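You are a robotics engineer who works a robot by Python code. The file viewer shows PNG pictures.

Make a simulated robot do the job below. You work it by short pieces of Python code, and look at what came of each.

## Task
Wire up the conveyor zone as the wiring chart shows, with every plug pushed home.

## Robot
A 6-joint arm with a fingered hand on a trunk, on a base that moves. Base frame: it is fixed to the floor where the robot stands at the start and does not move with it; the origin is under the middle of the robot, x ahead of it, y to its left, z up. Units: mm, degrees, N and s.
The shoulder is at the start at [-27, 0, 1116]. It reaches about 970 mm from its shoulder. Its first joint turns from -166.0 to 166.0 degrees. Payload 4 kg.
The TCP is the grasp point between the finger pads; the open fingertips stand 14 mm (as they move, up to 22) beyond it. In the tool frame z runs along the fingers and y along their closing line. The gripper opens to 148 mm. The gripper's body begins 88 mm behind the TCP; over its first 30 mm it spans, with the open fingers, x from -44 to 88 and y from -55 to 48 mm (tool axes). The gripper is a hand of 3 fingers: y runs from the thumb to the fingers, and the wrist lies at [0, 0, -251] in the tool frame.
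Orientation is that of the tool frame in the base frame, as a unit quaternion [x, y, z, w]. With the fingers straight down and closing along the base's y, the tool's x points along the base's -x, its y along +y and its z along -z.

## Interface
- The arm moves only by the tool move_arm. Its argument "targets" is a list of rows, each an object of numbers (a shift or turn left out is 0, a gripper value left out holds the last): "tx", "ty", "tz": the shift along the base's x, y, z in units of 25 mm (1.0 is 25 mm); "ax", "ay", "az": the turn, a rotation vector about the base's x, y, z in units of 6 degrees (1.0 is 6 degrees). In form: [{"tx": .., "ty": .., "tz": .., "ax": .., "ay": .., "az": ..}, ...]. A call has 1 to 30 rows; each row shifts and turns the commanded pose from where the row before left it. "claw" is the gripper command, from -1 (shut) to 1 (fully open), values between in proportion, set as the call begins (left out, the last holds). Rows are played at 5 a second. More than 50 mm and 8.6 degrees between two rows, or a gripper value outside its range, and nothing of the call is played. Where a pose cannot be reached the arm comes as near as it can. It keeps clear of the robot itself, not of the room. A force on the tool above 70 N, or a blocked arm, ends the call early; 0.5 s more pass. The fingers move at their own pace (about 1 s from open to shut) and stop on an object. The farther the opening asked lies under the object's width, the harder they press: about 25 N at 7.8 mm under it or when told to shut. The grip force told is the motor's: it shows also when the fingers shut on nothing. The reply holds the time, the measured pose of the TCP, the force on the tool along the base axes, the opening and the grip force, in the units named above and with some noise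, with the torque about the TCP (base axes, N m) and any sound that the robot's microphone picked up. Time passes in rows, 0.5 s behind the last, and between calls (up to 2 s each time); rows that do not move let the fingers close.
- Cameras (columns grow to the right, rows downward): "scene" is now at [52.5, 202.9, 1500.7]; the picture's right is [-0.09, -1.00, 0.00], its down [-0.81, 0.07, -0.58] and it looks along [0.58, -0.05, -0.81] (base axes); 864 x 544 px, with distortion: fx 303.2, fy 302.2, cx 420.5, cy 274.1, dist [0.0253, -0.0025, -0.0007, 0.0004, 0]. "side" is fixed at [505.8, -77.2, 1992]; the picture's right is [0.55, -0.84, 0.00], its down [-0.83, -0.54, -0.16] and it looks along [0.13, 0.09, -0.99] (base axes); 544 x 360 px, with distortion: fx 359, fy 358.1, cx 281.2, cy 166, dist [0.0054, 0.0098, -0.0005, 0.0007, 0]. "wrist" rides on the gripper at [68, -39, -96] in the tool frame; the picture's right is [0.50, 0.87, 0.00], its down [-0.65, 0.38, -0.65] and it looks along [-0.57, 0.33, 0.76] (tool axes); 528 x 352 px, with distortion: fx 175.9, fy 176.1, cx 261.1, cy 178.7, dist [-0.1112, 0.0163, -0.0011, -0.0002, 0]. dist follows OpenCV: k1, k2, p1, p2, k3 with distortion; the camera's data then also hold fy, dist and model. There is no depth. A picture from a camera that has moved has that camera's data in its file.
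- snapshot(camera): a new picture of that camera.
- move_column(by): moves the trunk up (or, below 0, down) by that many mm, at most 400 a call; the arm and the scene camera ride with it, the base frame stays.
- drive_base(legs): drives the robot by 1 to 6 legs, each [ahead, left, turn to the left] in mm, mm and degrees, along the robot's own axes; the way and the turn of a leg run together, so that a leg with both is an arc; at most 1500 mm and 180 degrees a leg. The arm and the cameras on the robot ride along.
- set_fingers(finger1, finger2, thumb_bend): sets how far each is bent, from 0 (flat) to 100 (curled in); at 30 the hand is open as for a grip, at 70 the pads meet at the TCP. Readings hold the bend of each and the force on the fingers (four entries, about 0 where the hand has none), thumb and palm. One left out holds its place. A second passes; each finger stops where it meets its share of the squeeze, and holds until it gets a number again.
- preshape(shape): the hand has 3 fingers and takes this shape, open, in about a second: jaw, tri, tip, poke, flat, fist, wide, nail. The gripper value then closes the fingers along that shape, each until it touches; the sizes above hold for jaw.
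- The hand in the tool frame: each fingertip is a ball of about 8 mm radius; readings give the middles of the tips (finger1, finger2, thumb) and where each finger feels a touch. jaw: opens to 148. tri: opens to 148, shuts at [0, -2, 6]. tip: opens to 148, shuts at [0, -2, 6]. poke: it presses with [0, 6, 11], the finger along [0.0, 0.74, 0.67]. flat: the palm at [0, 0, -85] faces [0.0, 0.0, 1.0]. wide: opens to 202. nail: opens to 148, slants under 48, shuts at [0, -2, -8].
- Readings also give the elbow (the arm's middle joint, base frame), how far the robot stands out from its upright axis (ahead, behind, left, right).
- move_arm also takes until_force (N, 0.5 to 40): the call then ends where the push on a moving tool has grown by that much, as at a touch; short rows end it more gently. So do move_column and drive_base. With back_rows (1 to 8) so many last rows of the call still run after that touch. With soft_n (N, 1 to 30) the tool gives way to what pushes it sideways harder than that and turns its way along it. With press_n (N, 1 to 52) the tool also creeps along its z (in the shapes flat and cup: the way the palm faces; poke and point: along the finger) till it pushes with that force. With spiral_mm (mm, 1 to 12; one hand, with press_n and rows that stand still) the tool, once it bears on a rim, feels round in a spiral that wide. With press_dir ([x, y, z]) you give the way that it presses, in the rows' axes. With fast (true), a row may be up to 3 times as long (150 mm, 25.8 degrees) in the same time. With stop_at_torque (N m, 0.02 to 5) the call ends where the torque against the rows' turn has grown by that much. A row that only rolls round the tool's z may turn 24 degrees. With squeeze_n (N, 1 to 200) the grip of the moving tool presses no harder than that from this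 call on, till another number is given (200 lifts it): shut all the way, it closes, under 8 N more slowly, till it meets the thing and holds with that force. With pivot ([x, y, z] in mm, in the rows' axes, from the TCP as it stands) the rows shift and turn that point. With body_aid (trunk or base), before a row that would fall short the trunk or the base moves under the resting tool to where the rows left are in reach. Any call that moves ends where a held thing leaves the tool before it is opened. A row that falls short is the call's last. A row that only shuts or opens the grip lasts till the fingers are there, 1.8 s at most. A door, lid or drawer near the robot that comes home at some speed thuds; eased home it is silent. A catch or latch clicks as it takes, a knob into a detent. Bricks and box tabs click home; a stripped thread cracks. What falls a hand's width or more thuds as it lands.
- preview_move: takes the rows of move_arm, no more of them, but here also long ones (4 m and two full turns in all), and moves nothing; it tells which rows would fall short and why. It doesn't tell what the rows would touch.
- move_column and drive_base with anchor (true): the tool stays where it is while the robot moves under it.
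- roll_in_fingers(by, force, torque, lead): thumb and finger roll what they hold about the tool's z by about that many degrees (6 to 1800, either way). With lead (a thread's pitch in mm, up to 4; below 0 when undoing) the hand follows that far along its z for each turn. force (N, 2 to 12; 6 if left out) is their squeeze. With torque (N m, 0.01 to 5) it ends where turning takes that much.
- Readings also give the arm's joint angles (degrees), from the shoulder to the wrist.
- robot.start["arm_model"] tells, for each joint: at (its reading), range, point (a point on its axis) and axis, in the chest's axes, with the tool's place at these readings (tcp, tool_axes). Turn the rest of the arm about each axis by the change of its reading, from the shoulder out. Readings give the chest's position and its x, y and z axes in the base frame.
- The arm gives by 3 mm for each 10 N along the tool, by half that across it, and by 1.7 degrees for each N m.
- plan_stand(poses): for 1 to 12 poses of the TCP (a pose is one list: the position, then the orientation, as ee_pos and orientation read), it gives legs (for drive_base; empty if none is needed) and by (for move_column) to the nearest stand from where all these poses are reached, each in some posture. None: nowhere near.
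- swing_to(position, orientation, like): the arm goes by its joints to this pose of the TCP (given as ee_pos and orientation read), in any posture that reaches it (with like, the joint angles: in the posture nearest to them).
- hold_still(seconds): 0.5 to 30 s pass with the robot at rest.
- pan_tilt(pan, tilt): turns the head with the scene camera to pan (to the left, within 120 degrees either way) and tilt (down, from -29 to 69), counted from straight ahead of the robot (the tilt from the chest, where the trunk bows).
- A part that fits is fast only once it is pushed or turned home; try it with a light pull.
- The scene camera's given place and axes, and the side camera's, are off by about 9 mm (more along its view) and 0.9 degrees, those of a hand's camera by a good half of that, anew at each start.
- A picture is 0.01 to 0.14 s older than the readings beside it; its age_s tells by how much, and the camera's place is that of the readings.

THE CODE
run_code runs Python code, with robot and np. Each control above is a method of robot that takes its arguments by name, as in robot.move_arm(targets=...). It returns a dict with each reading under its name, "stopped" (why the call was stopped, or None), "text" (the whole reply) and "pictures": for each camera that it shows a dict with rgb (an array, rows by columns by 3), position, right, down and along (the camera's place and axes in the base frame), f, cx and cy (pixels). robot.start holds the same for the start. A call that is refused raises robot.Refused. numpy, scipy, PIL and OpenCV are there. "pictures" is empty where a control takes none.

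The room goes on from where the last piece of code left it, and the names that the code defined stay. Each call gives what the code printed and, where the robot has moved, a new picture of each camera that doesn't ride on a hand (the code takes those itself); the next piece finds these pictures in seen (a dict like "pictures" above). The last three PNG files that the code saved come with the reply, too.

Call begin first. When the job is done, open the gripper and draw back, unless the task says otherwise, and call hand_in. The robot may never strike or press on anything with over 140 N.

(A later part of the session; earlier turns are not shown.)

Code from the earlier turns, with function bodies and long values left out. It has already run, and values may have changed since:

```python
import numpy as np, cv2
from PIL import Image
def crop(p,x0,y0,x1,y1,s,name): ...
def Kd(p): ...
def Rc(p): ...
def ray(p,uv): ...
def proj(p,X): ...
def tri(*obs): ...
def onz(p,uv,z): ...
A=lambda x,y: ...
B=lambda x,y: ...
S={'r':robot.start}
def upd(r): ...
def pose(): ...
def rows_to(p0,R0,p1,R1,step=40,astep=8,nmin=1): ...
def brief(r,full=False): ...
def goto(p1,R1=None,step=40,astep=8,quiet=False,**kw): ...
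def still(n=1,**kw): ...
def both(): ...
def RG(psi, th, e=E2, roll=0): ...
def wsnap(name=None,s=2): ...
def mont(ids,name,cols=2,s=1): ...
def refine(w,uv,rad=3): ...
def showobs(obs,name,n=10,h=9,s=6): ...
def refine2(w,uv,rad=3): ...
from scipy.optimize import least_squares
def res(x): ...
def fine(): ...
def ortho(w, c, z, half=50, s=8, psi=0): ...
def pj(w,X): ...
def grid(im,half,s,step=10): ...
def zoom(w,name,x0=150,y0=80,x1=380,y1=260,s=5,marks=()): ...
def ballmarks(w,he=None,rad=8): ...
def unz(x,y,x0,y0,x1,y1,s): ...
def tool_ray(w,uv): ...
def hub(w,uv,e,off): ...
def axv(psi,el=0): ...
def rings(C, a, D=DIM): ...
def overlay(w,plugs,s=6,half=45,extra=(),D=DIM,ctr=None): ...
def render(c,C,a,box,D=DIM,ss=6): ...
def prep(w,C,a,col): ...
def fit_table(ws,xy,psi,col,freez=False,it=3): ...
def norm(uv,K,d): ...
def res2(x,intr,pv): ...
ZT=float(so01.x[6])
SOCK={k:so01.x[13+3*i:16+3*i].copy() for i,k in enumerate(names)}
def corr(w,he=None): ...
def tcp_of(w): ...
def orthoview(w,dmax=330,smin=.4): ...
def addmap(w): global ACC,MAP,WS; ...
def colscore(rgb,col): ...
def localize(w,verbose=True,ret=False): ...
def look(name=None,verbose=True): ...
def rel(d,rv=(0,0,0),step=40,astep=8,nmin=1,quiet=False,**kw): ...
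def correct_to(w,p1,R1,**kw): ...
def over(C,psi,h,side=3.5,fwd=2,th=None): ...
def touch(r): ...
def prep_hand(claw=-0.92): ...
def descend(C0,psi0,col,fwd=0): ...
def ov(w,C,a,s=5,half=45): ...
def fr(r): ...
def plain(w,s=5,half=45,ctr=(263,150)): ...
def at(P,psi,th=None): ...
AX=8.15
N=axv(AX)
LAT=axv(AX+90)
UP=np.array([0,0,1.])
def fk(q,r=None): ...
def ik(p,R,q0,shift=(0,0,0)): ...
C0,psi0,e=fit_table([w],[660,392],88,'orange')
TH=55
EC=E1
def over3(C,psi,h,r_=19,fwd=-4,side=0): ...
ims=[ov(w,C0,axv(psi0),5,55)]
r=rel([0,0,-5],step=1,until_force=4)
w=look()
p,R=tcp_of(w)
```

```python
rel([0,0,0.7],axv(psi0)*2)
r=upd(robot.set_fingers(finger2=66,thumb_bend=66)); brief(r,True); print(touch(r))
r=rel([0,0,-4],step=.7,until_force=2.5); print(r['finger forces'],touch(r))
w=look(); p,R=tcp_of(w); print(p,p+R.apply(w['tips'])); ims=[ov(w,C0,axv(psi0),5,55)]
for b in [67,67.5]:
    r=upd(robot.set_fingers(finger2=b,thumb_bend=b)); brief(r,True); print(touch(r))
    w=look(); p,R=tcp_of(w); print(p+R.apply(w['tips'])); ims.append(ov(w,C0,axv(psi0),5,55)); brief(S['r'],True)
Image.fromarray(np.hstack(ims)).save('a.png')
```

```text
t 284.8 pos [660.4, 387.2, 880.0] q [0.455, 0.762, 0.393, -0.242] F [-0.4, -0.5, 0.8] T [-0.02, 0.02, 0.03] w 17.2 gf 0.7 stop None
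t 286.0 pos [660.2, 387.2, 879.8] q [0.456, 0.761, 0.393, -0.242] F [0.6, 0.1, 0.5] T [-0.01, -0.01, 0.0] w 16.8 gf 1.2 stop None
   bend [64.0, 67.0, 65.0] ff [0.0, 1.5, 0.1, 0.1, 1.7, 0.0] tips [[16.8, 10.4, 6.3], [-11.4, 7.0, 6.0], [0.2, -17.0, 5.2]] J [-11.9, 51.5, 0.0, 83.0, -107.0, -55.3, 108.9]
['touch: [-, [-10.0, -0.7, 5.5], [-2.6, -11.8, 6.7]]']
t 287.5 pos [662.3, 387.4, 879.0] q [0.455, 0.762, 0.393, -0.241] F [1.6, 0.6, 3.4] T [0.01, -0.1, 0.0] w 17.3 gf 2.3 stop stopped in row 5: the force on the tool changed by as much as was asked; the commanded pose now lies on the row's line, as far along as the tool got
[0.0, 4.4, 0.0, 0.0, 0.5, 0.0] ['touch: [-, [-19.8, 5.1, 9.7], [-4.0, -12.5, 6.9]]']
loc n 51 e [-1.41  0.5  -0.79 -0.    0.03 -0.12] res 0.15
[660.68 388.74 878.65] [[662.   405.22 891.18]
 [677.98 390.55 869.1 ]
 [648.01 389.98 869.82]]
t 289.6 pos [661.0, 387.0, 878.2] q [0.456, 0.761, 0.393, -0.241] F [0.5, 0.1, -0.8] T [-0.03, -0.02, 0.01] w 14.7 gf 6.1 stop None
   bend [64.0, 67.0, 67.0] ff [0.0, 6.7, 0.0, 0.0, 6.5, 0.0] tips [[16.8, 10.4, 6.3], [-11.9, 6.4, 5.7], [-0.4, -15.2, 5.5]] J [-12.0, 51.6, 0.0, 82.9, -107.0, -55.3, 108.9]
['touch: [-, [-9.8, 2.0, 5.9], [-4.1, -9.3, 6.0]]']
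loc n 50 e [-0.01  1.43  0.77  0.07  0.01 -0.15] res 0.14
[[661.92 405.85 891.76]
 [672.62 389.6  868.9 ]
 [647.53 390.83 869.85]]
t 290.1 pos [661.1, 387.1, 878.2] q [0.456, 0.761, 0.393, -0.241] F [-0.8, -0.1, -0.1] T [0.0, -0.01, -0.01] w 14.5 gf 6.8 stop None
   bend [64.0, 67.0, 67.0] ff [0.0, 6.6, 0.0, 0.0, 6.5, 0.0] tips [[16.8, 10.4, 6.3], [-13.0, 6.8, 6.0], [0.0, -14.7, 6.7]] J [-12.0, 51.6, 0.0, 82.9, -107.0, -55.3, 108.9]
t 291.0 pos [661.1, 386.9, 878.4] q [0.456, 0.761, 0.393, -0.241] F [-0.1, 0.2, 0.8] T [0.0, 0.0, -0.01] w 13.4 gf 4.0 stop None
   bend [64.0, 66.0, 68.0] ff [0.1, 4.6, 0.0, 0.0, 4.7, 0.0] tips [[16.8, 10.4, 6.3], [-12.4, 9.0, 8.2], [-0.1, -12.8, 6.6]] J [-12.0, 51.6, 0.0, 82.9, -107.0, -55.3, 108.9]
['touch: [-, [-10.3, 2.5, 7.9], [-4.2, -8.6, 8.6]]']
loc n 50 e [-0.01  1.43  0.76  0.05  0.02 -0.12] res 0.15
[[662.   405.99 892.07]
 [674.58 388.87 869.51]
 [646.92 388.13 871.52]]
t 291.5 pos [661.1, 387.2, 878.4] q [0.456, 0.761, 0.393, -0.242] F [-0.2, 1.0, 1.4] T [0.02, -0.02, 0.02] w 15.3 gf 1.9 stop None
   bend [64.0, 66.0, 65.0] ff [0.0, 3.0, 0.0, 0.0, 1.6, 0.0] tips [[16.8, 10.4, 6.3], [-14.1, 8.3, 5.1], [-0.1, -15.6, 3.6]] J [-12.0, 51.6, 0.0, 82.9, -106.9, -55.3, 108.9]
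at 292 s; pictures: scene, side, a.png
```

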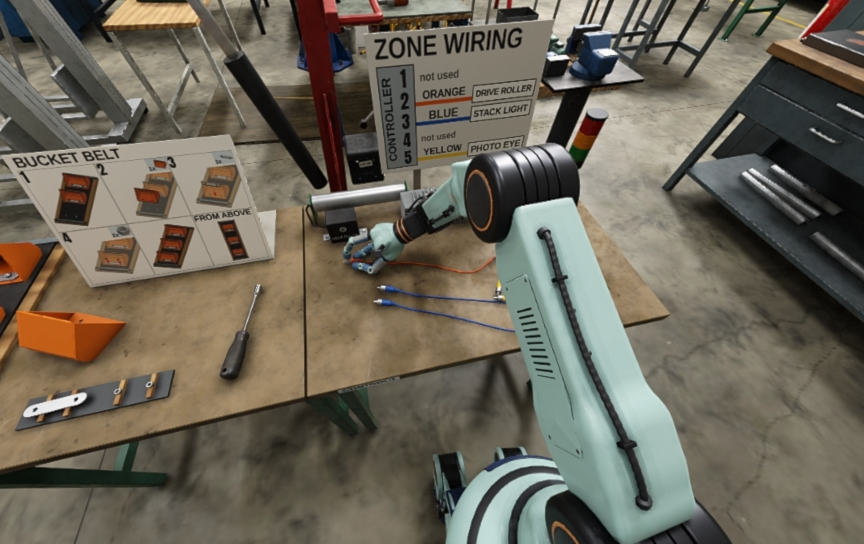

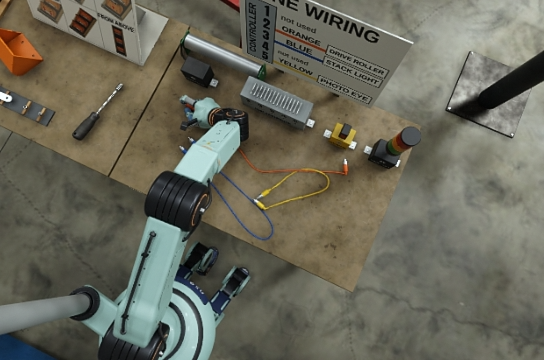

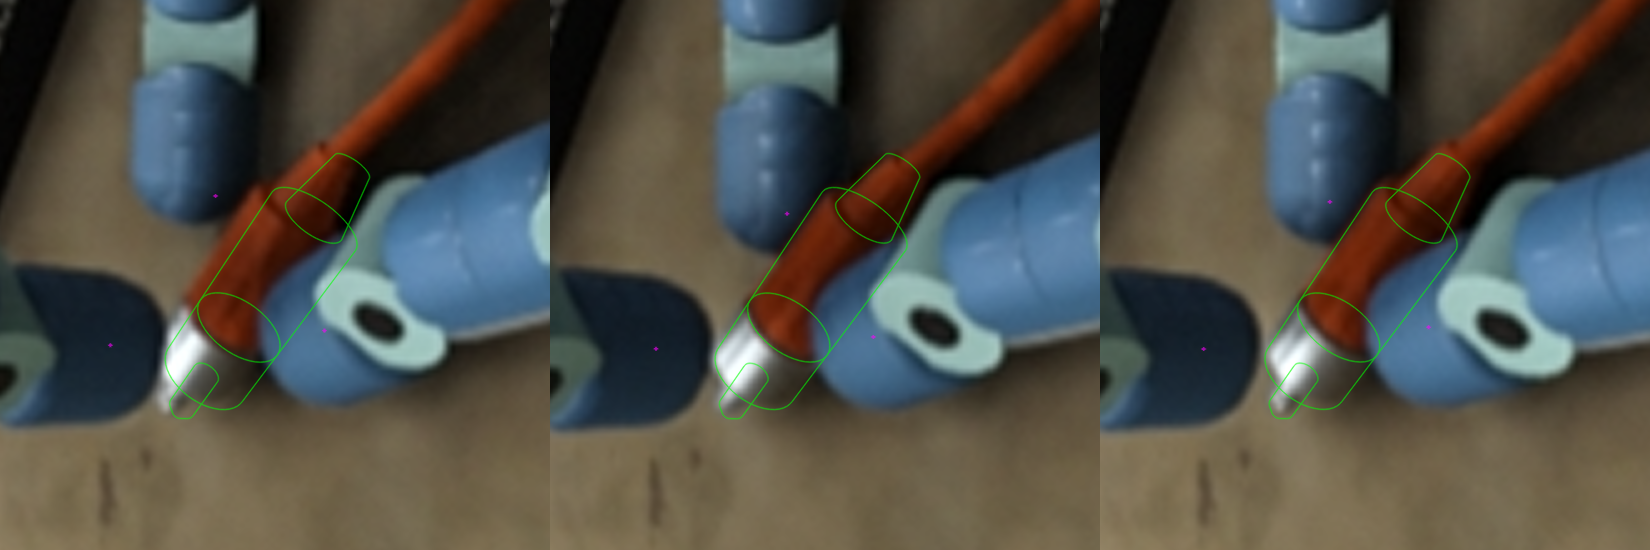

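```python
def fr(r): print(r['time_s'],'F',r['contact_force'],'ff',[r['finger forces'][i] for i in (0,1,4)],r['fingertips'],r['stopped'])
rel([0,0,1.5]); r=upd(robot.set_fingers(finger2=65,thumb_bend=65)); fr(r)
r=upd(robot.set_fingers(finger2=65.7,thumb_bend=65.7)); fr(r)
rel([0,0,-1.0]); fr(S['r'])
r=upd(robot.set_fingers(finger2=66.8,thumb_bend=66.8)); fr(r)
ims=[]
for i in range(3):
    r=upd(robot.hold_still(seconds=1)); fr(r)
    w=look(verbose=False); p,R=tcp_of(w); print((p+R.apply(w['tips']))[:,2]); ims.append(ov(w,C0,axv(psi0),5,55))
Image.fromarray(np.hstack(ims)).save('a.png')
```

```text
t 292.4 pos [661.0, 387.7, 880.8] q [0.456, 0.761, 0.393, -0.242] F [0.5, 0.2, -0.3] T [-0.02, -0.01, 0.0] w 12.6 gf 3.1 stop None
293.7 F [0.5, -0.2, 1.0] ff [0.0, 0.0, 0.1] [[16.8, 10.4, 6.3], [-13.4, 10.4, 6.0], [-0.6, -16.0, 7.8]] None
294.8 F [-0.3, 0.5, 0.1] ff [0.0, 0.0, 0.0] [[16.8, 10.4, 6.3], [-15.1, 9.8, 5.9], [0.1, -17.7, 6.3]] None
t 295.2 pos [661.3, 389.1, 879.5] q [0.456, 0.761, 0.393, -0.242] F [0.3, 0.2, 1.0] T [0.0, 0.01, 0.01] w 17.4 gf 0.2 stop None
295.2 F [0.3, 0.2, 1.0] ff [0.0, 0.5, 0.0] [[16.8, 10.4, 6.3], [-15.1, 9.8, 5.9], [0.1, -17.7, 6.3]] None
296.5 F [-0.4, 0.0, 0.3] ff [0.1, 1.6, 1.5] [[16.8, 10.4, 6.3], [-15.3, 8.7, 3.3], [-0.3, -13.3, 4.2]] None
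297.5 F [0.3, 0.3, 0.0] ff [0.0, 1.6, 1.6] [[16.8, 10.4, 6.3], [-15.3, 8.7, 3.3], [-0.3, -13.3, 4.2]] None
[892.38 870.12 872.24]
299.0 F [0.5, -0.4, -0.8] ff [0.0, 1.5, 1.6] [[16.8, 10.4, 6.3], [-15.3, 8.7, 3.3], [-0.3, -13.3, 4.2]] None
[892.33 870.07 872.18]
300.5 F [-0.6, 0.5, 0.2] ff [0.0, 1.7, 1.5] [[16.8, 10.4, 6.3], [-15.3, 8.7, 3.3], [-0.3, -13.3, 4.2]] None
[892.38 870.12 872.24]
at 301 s; pictures: scene, side, a.png
```

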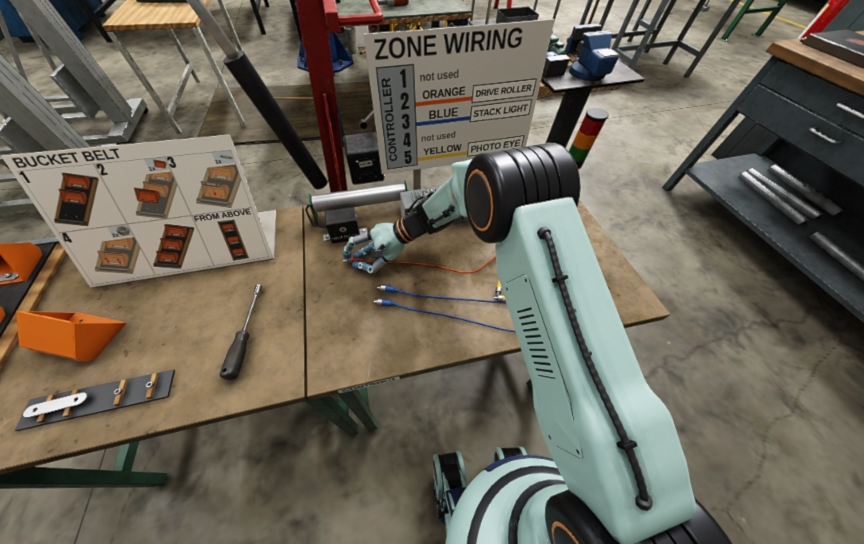

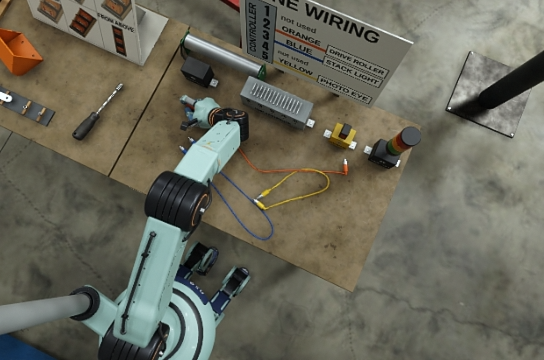

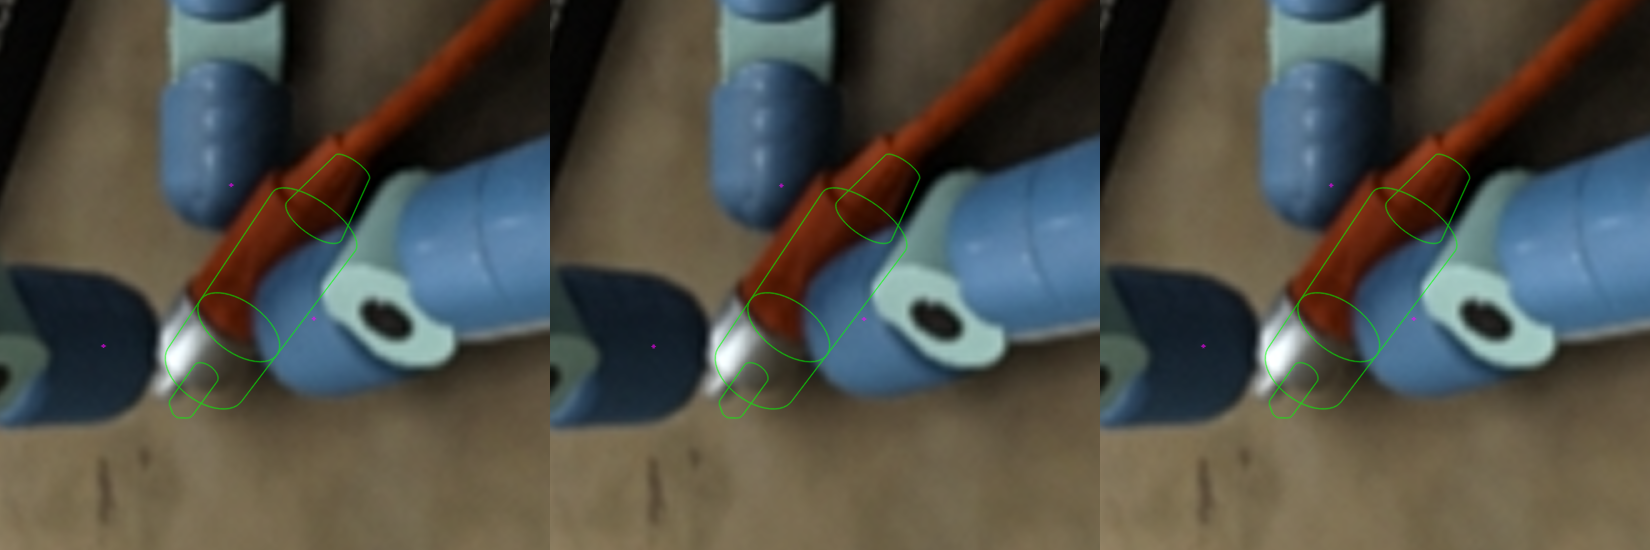

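```python
ims=[]
def snapz(tag=''):
    w=wsnap(); im=plain(w,4,50,(261,160)); cv2.putText(im,tag,(5,20),0,.6,(0,255,0),2); ims.append(im); return w
def sheet(name='a.png',n=4):
    t=list(ims)
    while len(t)%n:t.append(t[0]*0)
    Image.fromarray(np.vstack([np.hstack(t[i:i+n]) for i in range(0,len(t),n)])).save(name)
rel([0,0,6],step=2); snapz('lift'); fr(S['r'])
for b in [68,69.5]:
    r=upd(robot.set_fingers(finger2=b,thumb_bend=b)); fr(r)
    for i in range(3): snapz(str(b)); fr(S['r'])
    r=upd(robot.hold_still(seconds=3)); fr(r)
snapz('end'); sheet()
```

```text
t 301.9 pos [661.6, 387.2, 885.9] q [0.456, 0.761, 0.392, -0.243] F [-0.7, -0.2, 0.1] T [-0.01, 0.0, -0.02] w 13.9 gf 1.7 stop None
302.4 F [0.0, -0.5, -0.6] ff [0.0, 1.6, 1.6] [[16.8, 10.4, 6.3], [-15.3, 8.7, 3.3], [-0.3, -13.3, 4.2]] None
303.4 F [-0.1, -0.2, -0.9] ff [0.0, 5.9, 5.4] [[16.8, 10.4, 6.3], [-18.2, 7.9, 11.1], [0.5, -8.4, 6.0]] None
303.9 F [0.0, 0.6, 0.4] ff [0.1, 6.2, 5.5] [[16.8, 10.4, 6.3], [-17.6, 7.1, 10.9], [-0.3, -7.9, 4.9]] None
304.4 F [-0.6, 0.0, 0.6] ff [0.1, 6.1, 5.5] [[16.8, 10.4, 6.3], [-17.6, 7.1, 10.9], [-0.3, -7.9, 4.9]] None
304.9 F [-0.4, 0.4, -0.3] ff [0.0, 6.1, 5.4] [[16.8, 10.4, 6.3], [-17.6, 7.1, 10.9], [-0.3, -7.9, 4.9]] None
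307.9 F [-1.0, -0.1, 0.2] ff [0.0, 6.2, 5.5] [[16.8, 10.4, 6.3], [-17.6, 7.1, 10.9], [-0.3, -7.9, 4.9]] None
309.2 F [-0.3, -0.2, -0.5] ff [0.0, 2.4, 2.8] [[16.8, 10.4, 6.3], [-7.5, 12.8, 7.5], [0.3, -11.7, 7.3]] None
309.8 F [0.5, 0.0, -0.8] ff [0.0, 0.0, 0.0] [[16.8, 10.4, 6.3], [-1.2, 11.3, 3.6], [-0.3, -8.8, 5.0]] None
310.8 F [-0.4, -0.2, -0.3] ff [0.1, 0.0, 0.1] [[16.8, 10.4, 6.3], [-1.2, 11.3, 3.6], [0.0, -9.1, 5.5]] None
311.4 F [-0.7, -0.4, 0.2] ff [0.0, 0.0, 0.0] [[16.8, 10.4, 6.3], [-1.2, 11.3, 3.6], [0.0, -9.1, 5.5]] None
314.4 F [0.5, -0.6, 0.1] ff [0.0, 0.0, 0.0] [[16.8, 10.4, 6.3], [-1.2, 11.3, 3.6], [0.0, -9.1, 5.5]] None
at 315 s; pictures: scene, side, a.png
```

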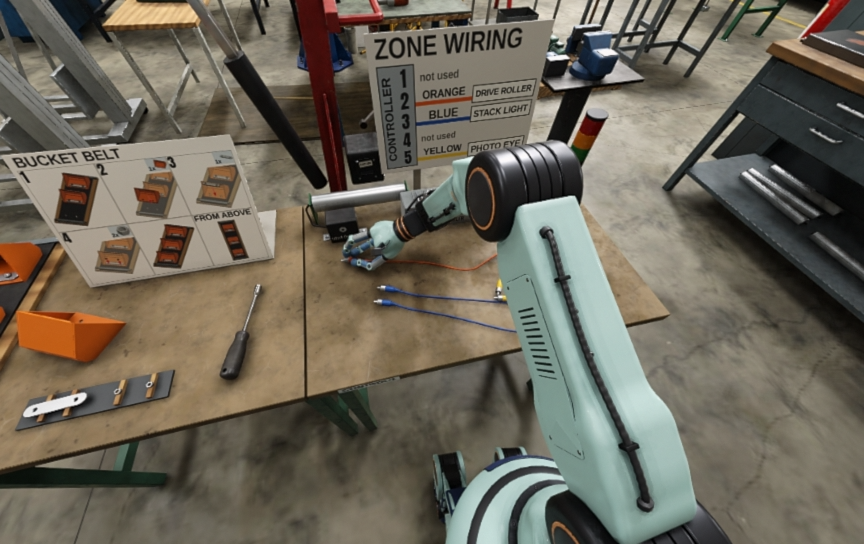

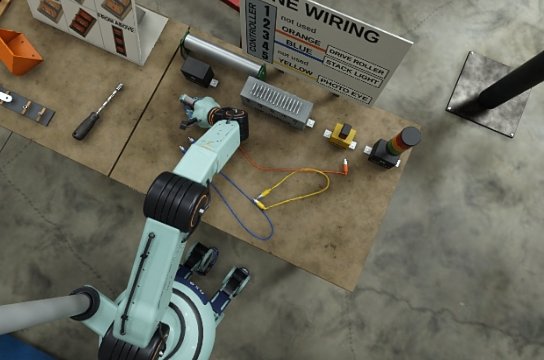

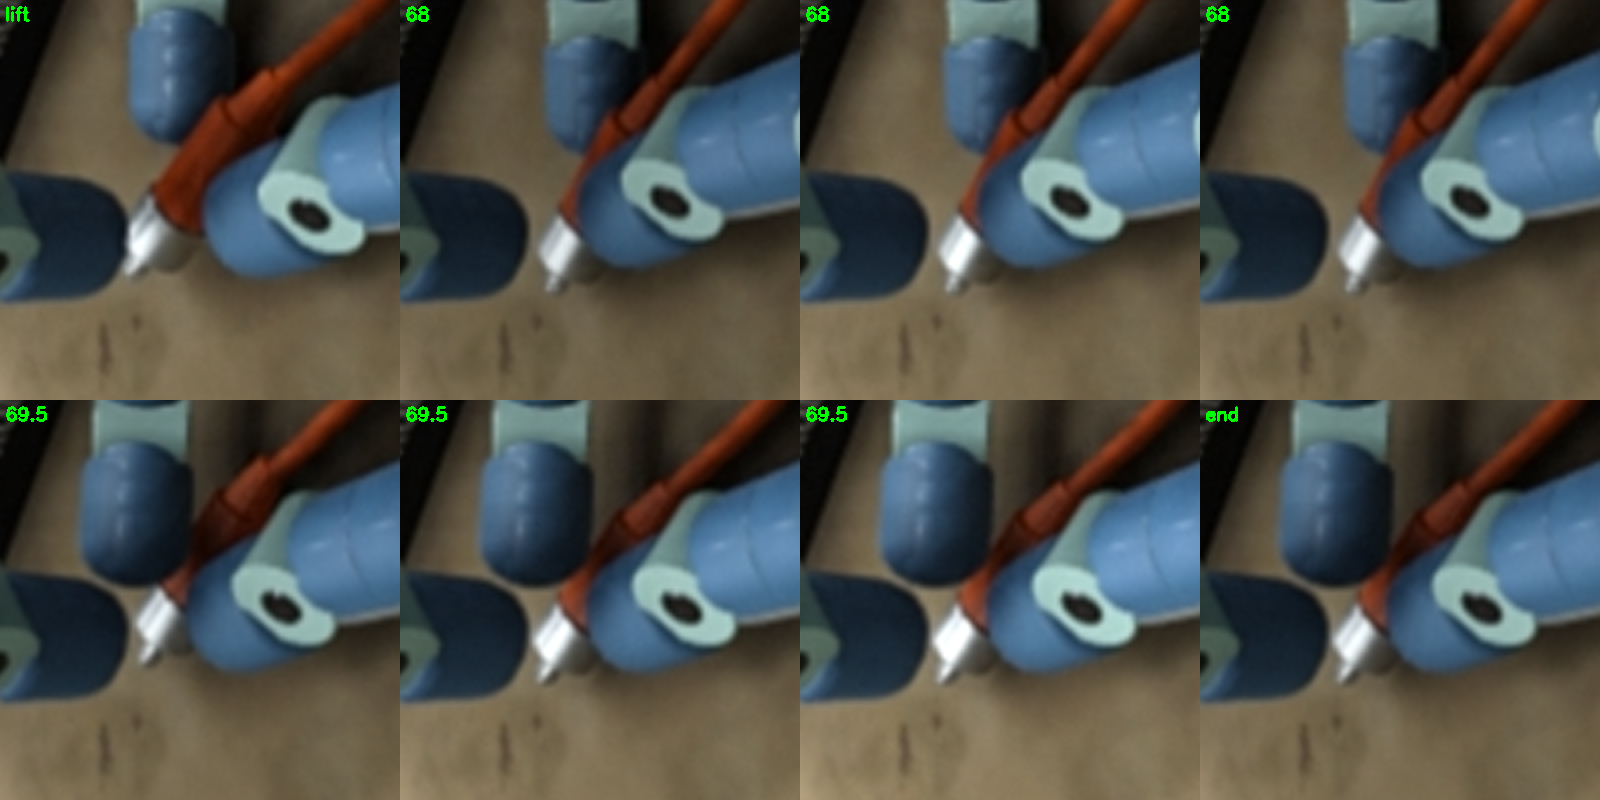

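```python
r=still(3,claw=-0.66)
def fit_occ(w,C,psi,col):
    # fit on the bench, leaving out finger pixels
    f=w['rgb'].astype(float); fing=((f[...,2]>f[...,0]+3)&(f[...,1]>0.55*f[...,2])&(f[...,1]>f[...,0]+3))|((f[...,1]>f[...,0]+6))
    fing=cv2.dilate(fing.astype(np.uint8),np.ones((3,3)))>0
    x=np.array([C[0],C[1],psi])
    for _ in range(3):
        c,b,sc,m=prep(w,np.array([x[0],x[1],ZT+7.25]),axv(x[2]),col); m=m&~fing[b[1]:b[3],b[0]:b[2]]; xb=x.copy()
        g=lambda d:np.r_[(render(c,np.array([xb[0]+d[0]-100,xb[1]+d[1]-100,ZT+7.25]),axv(xb[2]+d[2]-100),b)-sc)[m],(d-100)*.1]
        so=least_squares(g,np.full(3,100.),diff_step=.004,max_nfev=25); x=xb+so.x-100
    return np.array([x[0],x[1],ZT+7.25]),x[2],np.sqrt(np.mean(so.fun**2))
def colscore(rgb,col):
    f=rgb.astype(float); r,g,b=f[...,0],f[...,1],f[...,2]
    if col=='orange': return np.clip((r-1.45*g-8)/28,0,1)
    if col=='yellow': return np.clip((g-1.6*b-8)/35,0,1)
    if col=='blue': return np.clip((b-1.5*g-4)/25,0,1)
w=look(); C,psi,e=fit_occ(w,C0,psi0,'orange');print(C,psi,e)
Image.fromarray(ov(w,C,axv(psi),8,50)).save('b.png')
```

```text
loc n 51 e [-1.4   0.82 -0.59  0.02  0.05 -0.14] res 0.15
[665.58 394.56 868.28] 93.24798143658032 0.11805784400563946
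at 316 s; pictures: scene, side, b.png
```

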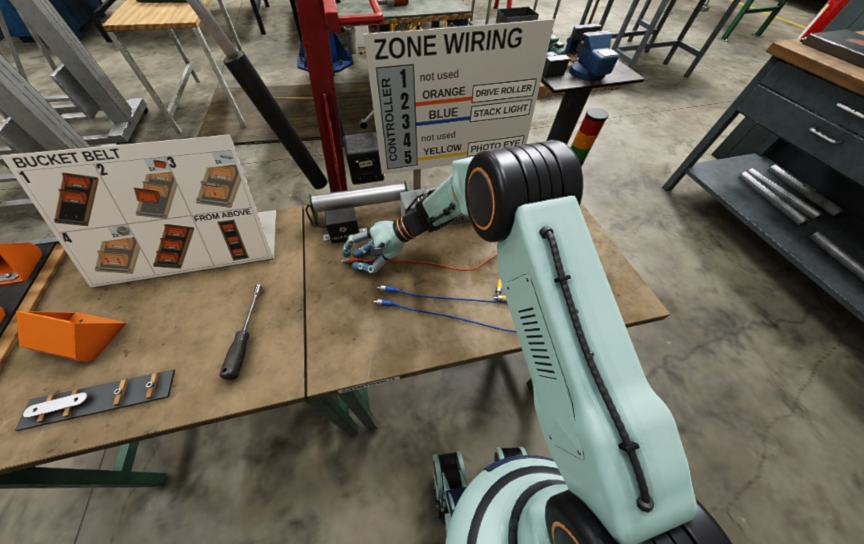

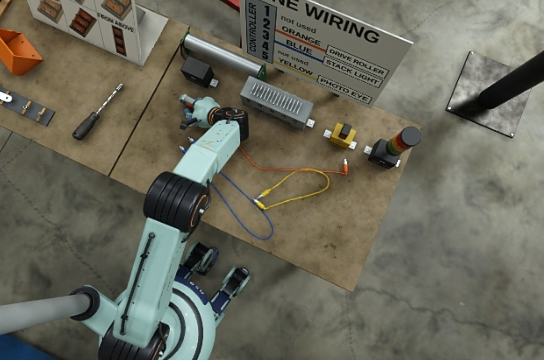

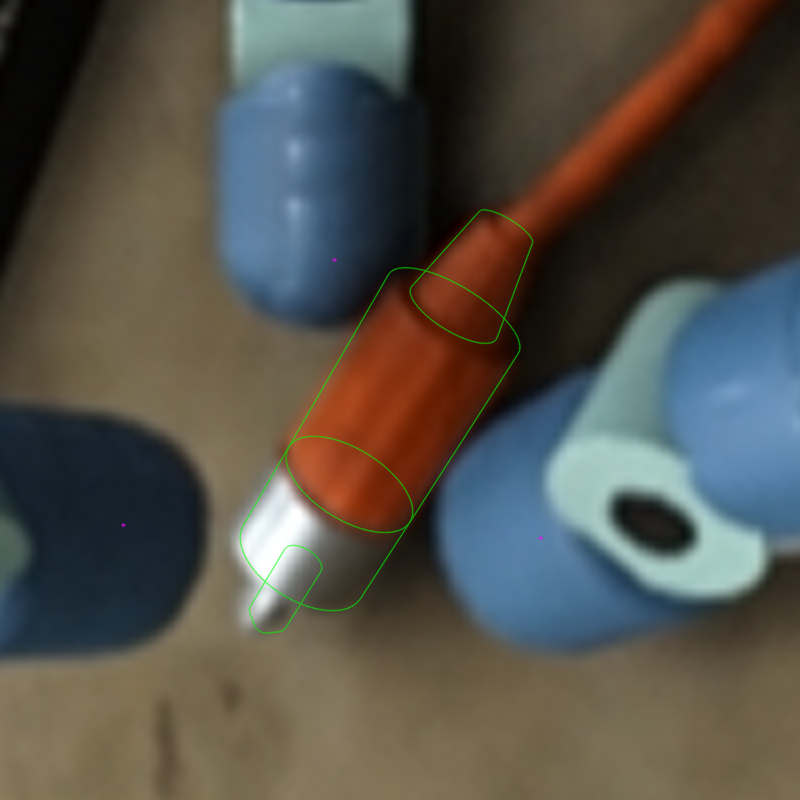

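```python
def over3(C,psi,h,r_=19,fwd=-2,side=0,roll=1.0):
    R=RG(psi,TH,EC,roll); pt=-EC*r_/2+np.array([0,0,6.])
    return np.array([C[0],C[1],ZT+8+h])+axv(psi)*fwd-axv(psi+90)*side-R.apply(pt),R
def settle_on(C,psi,w,force=3):
    correct_to(w,*over3(C,psi,3,18),step=2,quiet=True)
    r=upd(robot.set_fingers(finger1=63,finger2=64.8,thumb_bend=64.8)); fr(r)
    r=rel([0,0,-6],step=.8,until_force=force,quiet=True); fr(r)
ims=[]
settle_on(C,psi,w); snapz('down')
r=upd(robot.set_fingers(finger2=67.3,thumb_bend=67.3)); fr(r)
for i in range(3):
    r=upd(robot.hold_still(seconds=1)); fr(r); w=snapz('hold')
w=look(); p,R=tcp_of(w); print(p+R.apply(w['tips'])); sheet()
```

```text
318.2 F [-0.1, -0.1, -1.0] ff [0.0, 0.0, 0.0] [[17.5, 11.1, 6.4], [-16.1, 10.0, 5.7], [0.0, -18.8, 5.7]] None
320.0 F [1.8, -0.7, 5.2] ff [0.0, 3.0, 2.2] [[17.5, 11.1, 6.4], [-16.8, 9.5, 6.8], [0.3, -19.8, 6.9]] stopped in row 7: the force on the tool changed by as much as was asked; the commanded pose now lies on the row's line, as far along as the tool got
321.8 F [0.7, 0.7, 0.2] ff [0.0, 6.5, 5.7] [[17.5, 11.1, 6.4], [-11.6, 2.3, 5.3], [0.4, -17.7, 4.1]] None
322.8 F [0.6, 0.0, 1.4] ff [0.0, 7.0, 5.7] [[17.5, 11.1, 6.4], [-12.8, 4.0, 4.8], [0.8, -17.8, 2.8]] None
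324.3 F [0.1, 0.5, 1.3] ff [0.0, 7.1, 5.8] [[17.5, 11.1, 6.4], [-12.8, 4.0, 4.8], [0.8, -17.8, 2.8]] None
325.8 F [-0.4, 0.5, 0.9] ff [0.1, 7.1, 5.8] [[17.5, 11.1, 6.4], [-12.8, 4.0, 4.8], [0.8, -17.8, 2.8]] None
loc n 48 e [-1.7   0.96  0.01 -0.03  0.03 -0.14] res 0.14
[[665.82 409.42 893.25]
 [675.31 391.56 869.55]
 [649.77 389.05 871.92]]
at 327 s; pictures: scene, side, a.png
```

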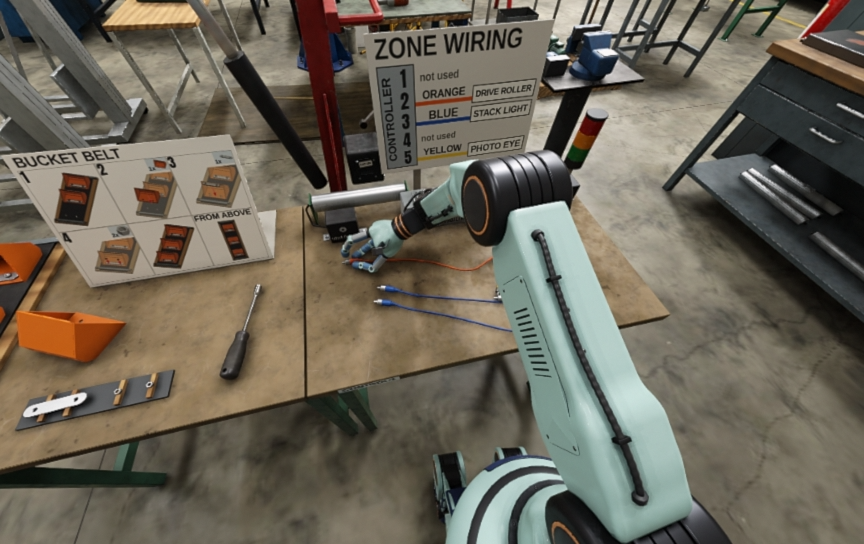

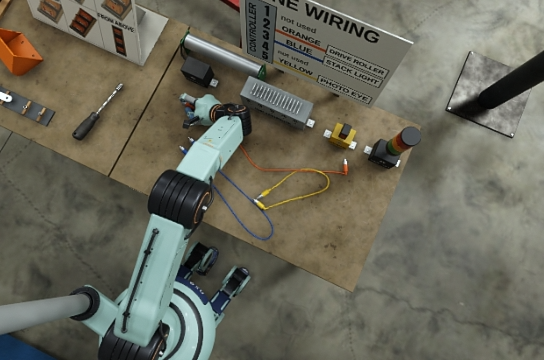

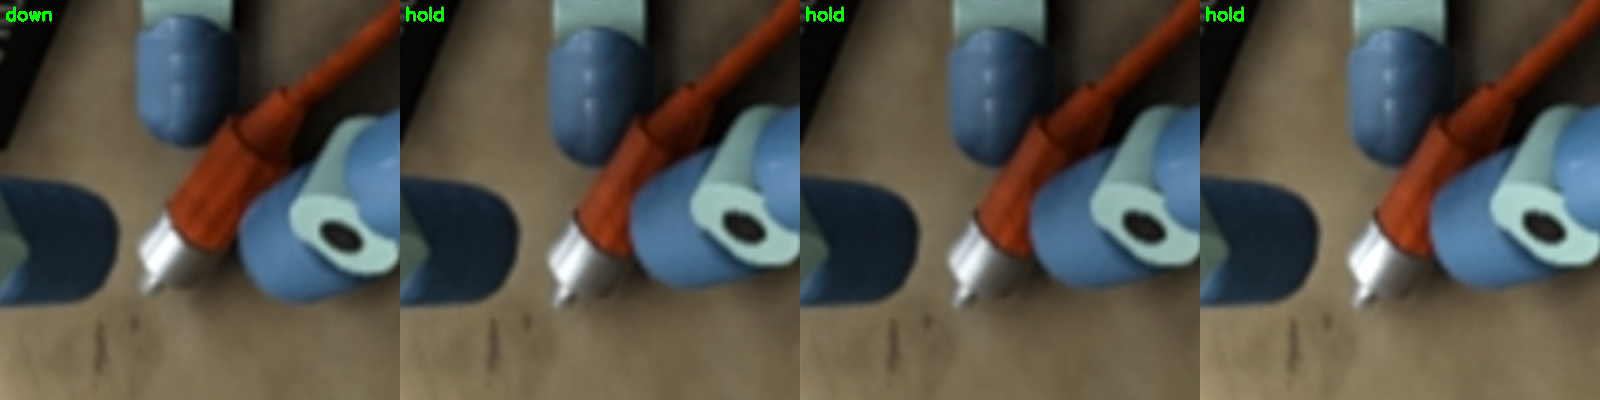

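```python
ims=[]
r=rel([0,0,8],step=2,quiet=True); fr(r); snapz('8')
r=rel([0,0,32],step=6,quiet=True); fr(r); snapz('40')
PT=np.array([-6,-7,4.])
def at(P,psi,roll=1.0,th=None):
    R=RG(psi,TH if th is None else th,EC,roll); return np.array(P,float)-R.apply(PT),R
r=goto(*at([668,402,911],50),step=6,astep=3,quiet=True); fr(r); snapz('50')
if not r['stopped']:
    r=goto(*at(SOCK['roller']-N*60,AX),step=6,astep=3,quiet=True); fr(r); snapz('8'); brief(r,True)
sheet(); w=look('w.png')
```

```text
327.9 F [0.1, 0.2, -0.2] ff [0.0, 5.8, 5.6] [[17.5, 11.1, 6.4], [-14.3, 2.1, 5.2], [0.8, -17.8, 2.8]] None
330.0 F [0.5, 0.4, -0.2] ff [0.1, 6.0, 5.5] [[17.5, 11.1, 6.4], [-14.3, 2.1, 5.2], [0.8, -17.8, 2.8]] None
334.0 F [-0.7, -0.4, -1.1] ff [0.1, 5.5, 5.3] [[17.5, 11.1, 6.4], [-14.1, 1.0, 5.3], [0.8, -17.8, 2.8]] None
337.9 F [-0.2, 0.3, -1.1] ff [0.0, 5.3, 4.9] [[17.5, 11.1, 6.4], [-15.4, 0.6, 5.7], [0.8, -17.8, 2.8]] None
t 337.9 pos [680.4, 406.5, 921.7] q [0.84, 0.283, 0.456, 0.081] F [-0.2, 0.3, -1.1] T [-0.01, -0.01, -0.01] w 19.5 gf 5.2 stop None
   bend [63.0, 68.0, 62.0] ff [0.0, 5.3, 0.0, 0.0, 4.9, 0.0] tips [[17.5, 11.1, 6.4], [-15.4, 0.6, 5.7], [0.8, -17.8, 2.8]] J [-39.2, 39.8, 0.0, 105.0, 52.0, -36.1, 29.3]
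loc n 5 e [-0.11 -1.01 -0.   -0.03  0.01 -0.04] res 0.1
at 339 s; pictures: scene, side, a.png, w.png
```

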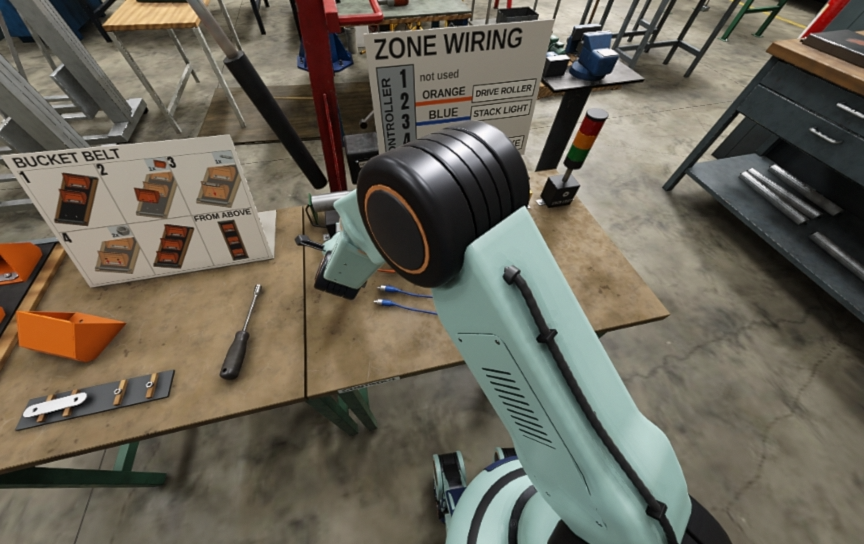

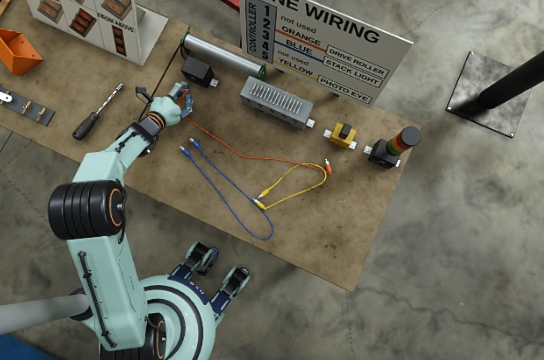

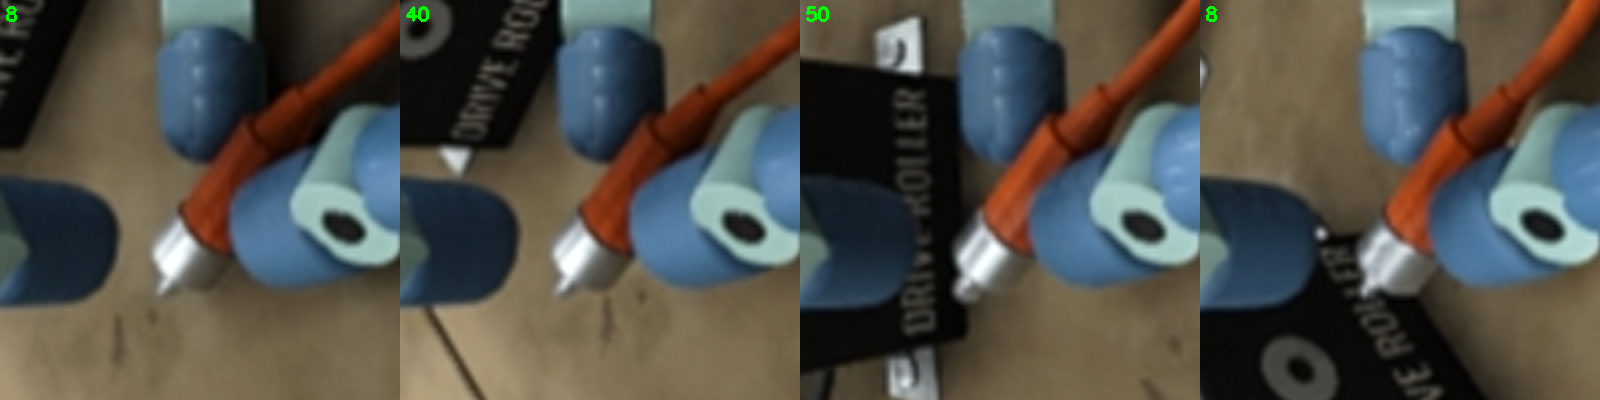

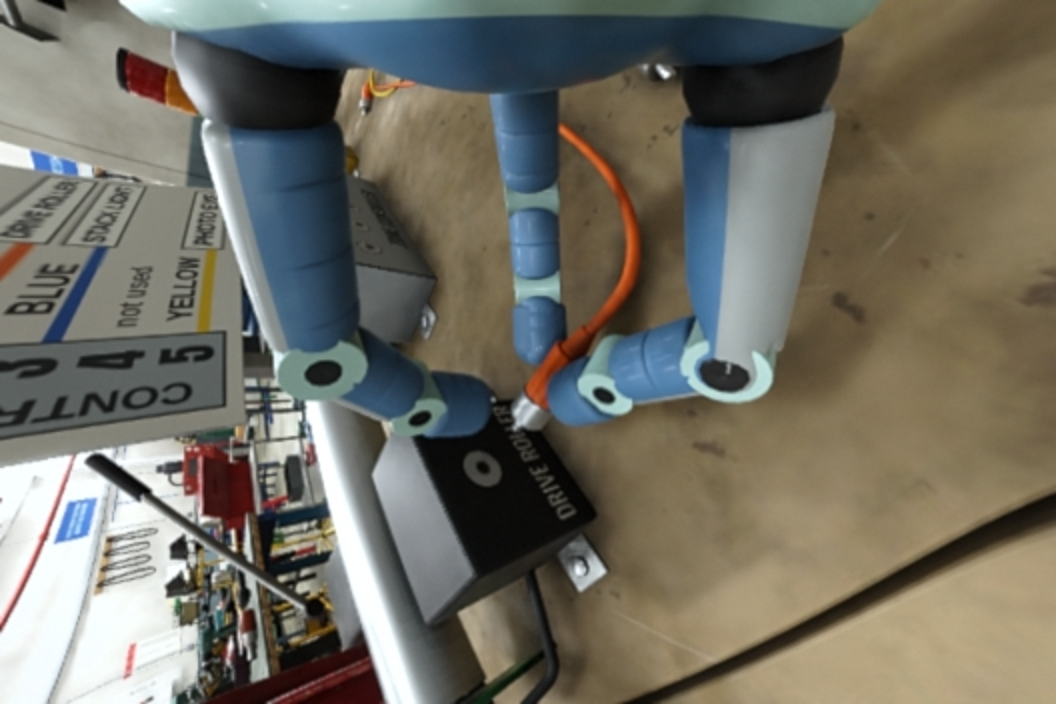

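```python
def fingmask(w):
    f=w['rgb'].astype(float); fing=((f[...,2]>f[...,0]+6)&(f[...,1]>0.55*f[...,2])&(f[...,1]>f[...,0]+3))|((f[...,1]>f[...,0]+8))
    return cv2.dilate(fing.astype(np.uint8),np.ones((3,3)))>0
def fit_hand(w,C,psi,el,col,tipuv=None,tips=None,it=3,elp=None):
    p,R=tcp_of(w); T=p+R.apply(w['tips'] if tips is None else tips); A_,B_=T[1],T[2]; fing=fingmask(w)
    x=np.array([*C,psi,el],float); el0=el if elp is None else elp
    for _ in range(it):
        c,b,sc,m=prep(w,x[:3],axv(x[3],x[4]),col); m=m&~fing[b[1]:b[3],b[0]:b[2]]; xb=x.copy()
        def g(d):
            y=xb+d-100;a=axv(y[3],y[4]); dist=lambda X:np.linalg.norm(np.cross(X-y[:3],a))
            u=(A_-B_)/np.linalg.norm(A_-B_)
            o=[(render(c,y[:3],a,b)-sc)[m],[(dist(A_)-dist(B_))/1.2,((dist(A_)+dist(B_))/2-12.6)/.6,np.degrees(a@u)/6,(y[4]-el0)/8]]
            if tipuv is not None:o.append((pj(c,y[:3]+a*31)[0]-tipuv)/.4)
            return np.concatenate(o)
        so=least_squares(g,np.full(5,100.),diff_step=.004,max_nfev=30); x=xb+so.x-100
    a=axv(x[3],x[4]); 
    print('C',x[:3],'psi %.1f el %.1f'%(x[3],x[4]),'tips axial',((T[1:]-x[:3])@a).round(1),'dist',[round(float(np.linalg.norm(np.cross(t-x[:3],a))),1) for t in T[1:]],'up',(T[1:,2]-x[2]).round(1),'rms %.2f'%np.sqrt(np.mean(so.fun**2)))
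    return x[:3],a
def sockmarks(k,rad=(2.6,8.5)):
    an=np.linspace(0,2*np.pi,12,endpoint=False)[:,None]; return [SOCK[k]+r_*(np.cos(an)*LAT+np.sin(an)*UP) for r_ in rad]
p,R=tcp_of(w); Cg=p+R.apply(w['tips'][1:].mean(0))+N*2
C,a=fit_hand(w,Cg,AX,0,'orange')
Image.fromarray(overlay(w,[(C,a)],10,50,[p+R.apply(w['tips'])]+sockmarks('roller'),ctr=(267,143))).save('a.png')
Image.fromarray(plain(w,10,50,(267,143))).save('b.png')
print((C+a*32-SOCK['roller'])@np.array([N,LAT,UP]).T)
```

```text
C [681.41 410.59 908.4 ] psi 4.0 el -9.0 tips axial [-1.6 -3.7] dist [12.2, 12.8] up [-0.5  5.5] rms 0.17
Traceback (most recent call last):
  File "code48", line 24, in <module>
    Image.fromarray(overlay(w,[(C,a)],10,50,[p+R.apply(w['tips'])]+sockmarks('roller'),ctr=(267,143))).save('a.png')
                    ~~~~~~~^^^^^^^^^^^^^^^^^^^^^^^^^^^^^^^^^^^^^^^^^^^^^^^^^^^^^^^^^^^^^^^^^^^^^^^^^^
  File "code18", line 12, in overlay
    M=np.array([[-s,0,(half+m[0])*s],[0,-s,(half+m[1])*s]]); im=cv2.warpAffine(w['rgb'],M,(2*half*s,2*half*s),flags=cv2.INTER_CUBIC)
                                                                ~~~~~~~~~~~~~~^^^^^^^^^^^^^^^^^^^^^^^^^^^^^^^^^^^^^^^^^^^^^^^^^^^^^^
cv2.error: OpenCV(4.12.0) /io/opencv/modules/imgproc/src/imgwarp.cpp:2729: error: (-215:Assertion failed) (M0.type() == CV_32F || M0.type() == CV_64F) && M0.rows == 2 && M0.cols == 3 in function 'warpAffine'
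at 339 s; pictures: none, as the robot has not moved
```

```python
CTR=np.array([267.,143.])
def show(w,C,a,k,s=8,half=45):
    p,R=tcp_of(w); return np.hstack([overlay(w,[(C,a)],s,half,[p+R.apply(w['tips'])]+sockmarks(k),ctr=CTR),plain(w,s,half,CTR)])
Image.fromarray(show(w,C,a,'roller')).save('a.png')
print((C+a*32-SOCK['roller'])@np.array([N,LAT,UP]).T)
```

```text
[-26.35  -1.73  -7.77]
at 339 s; pictures: a.png
```

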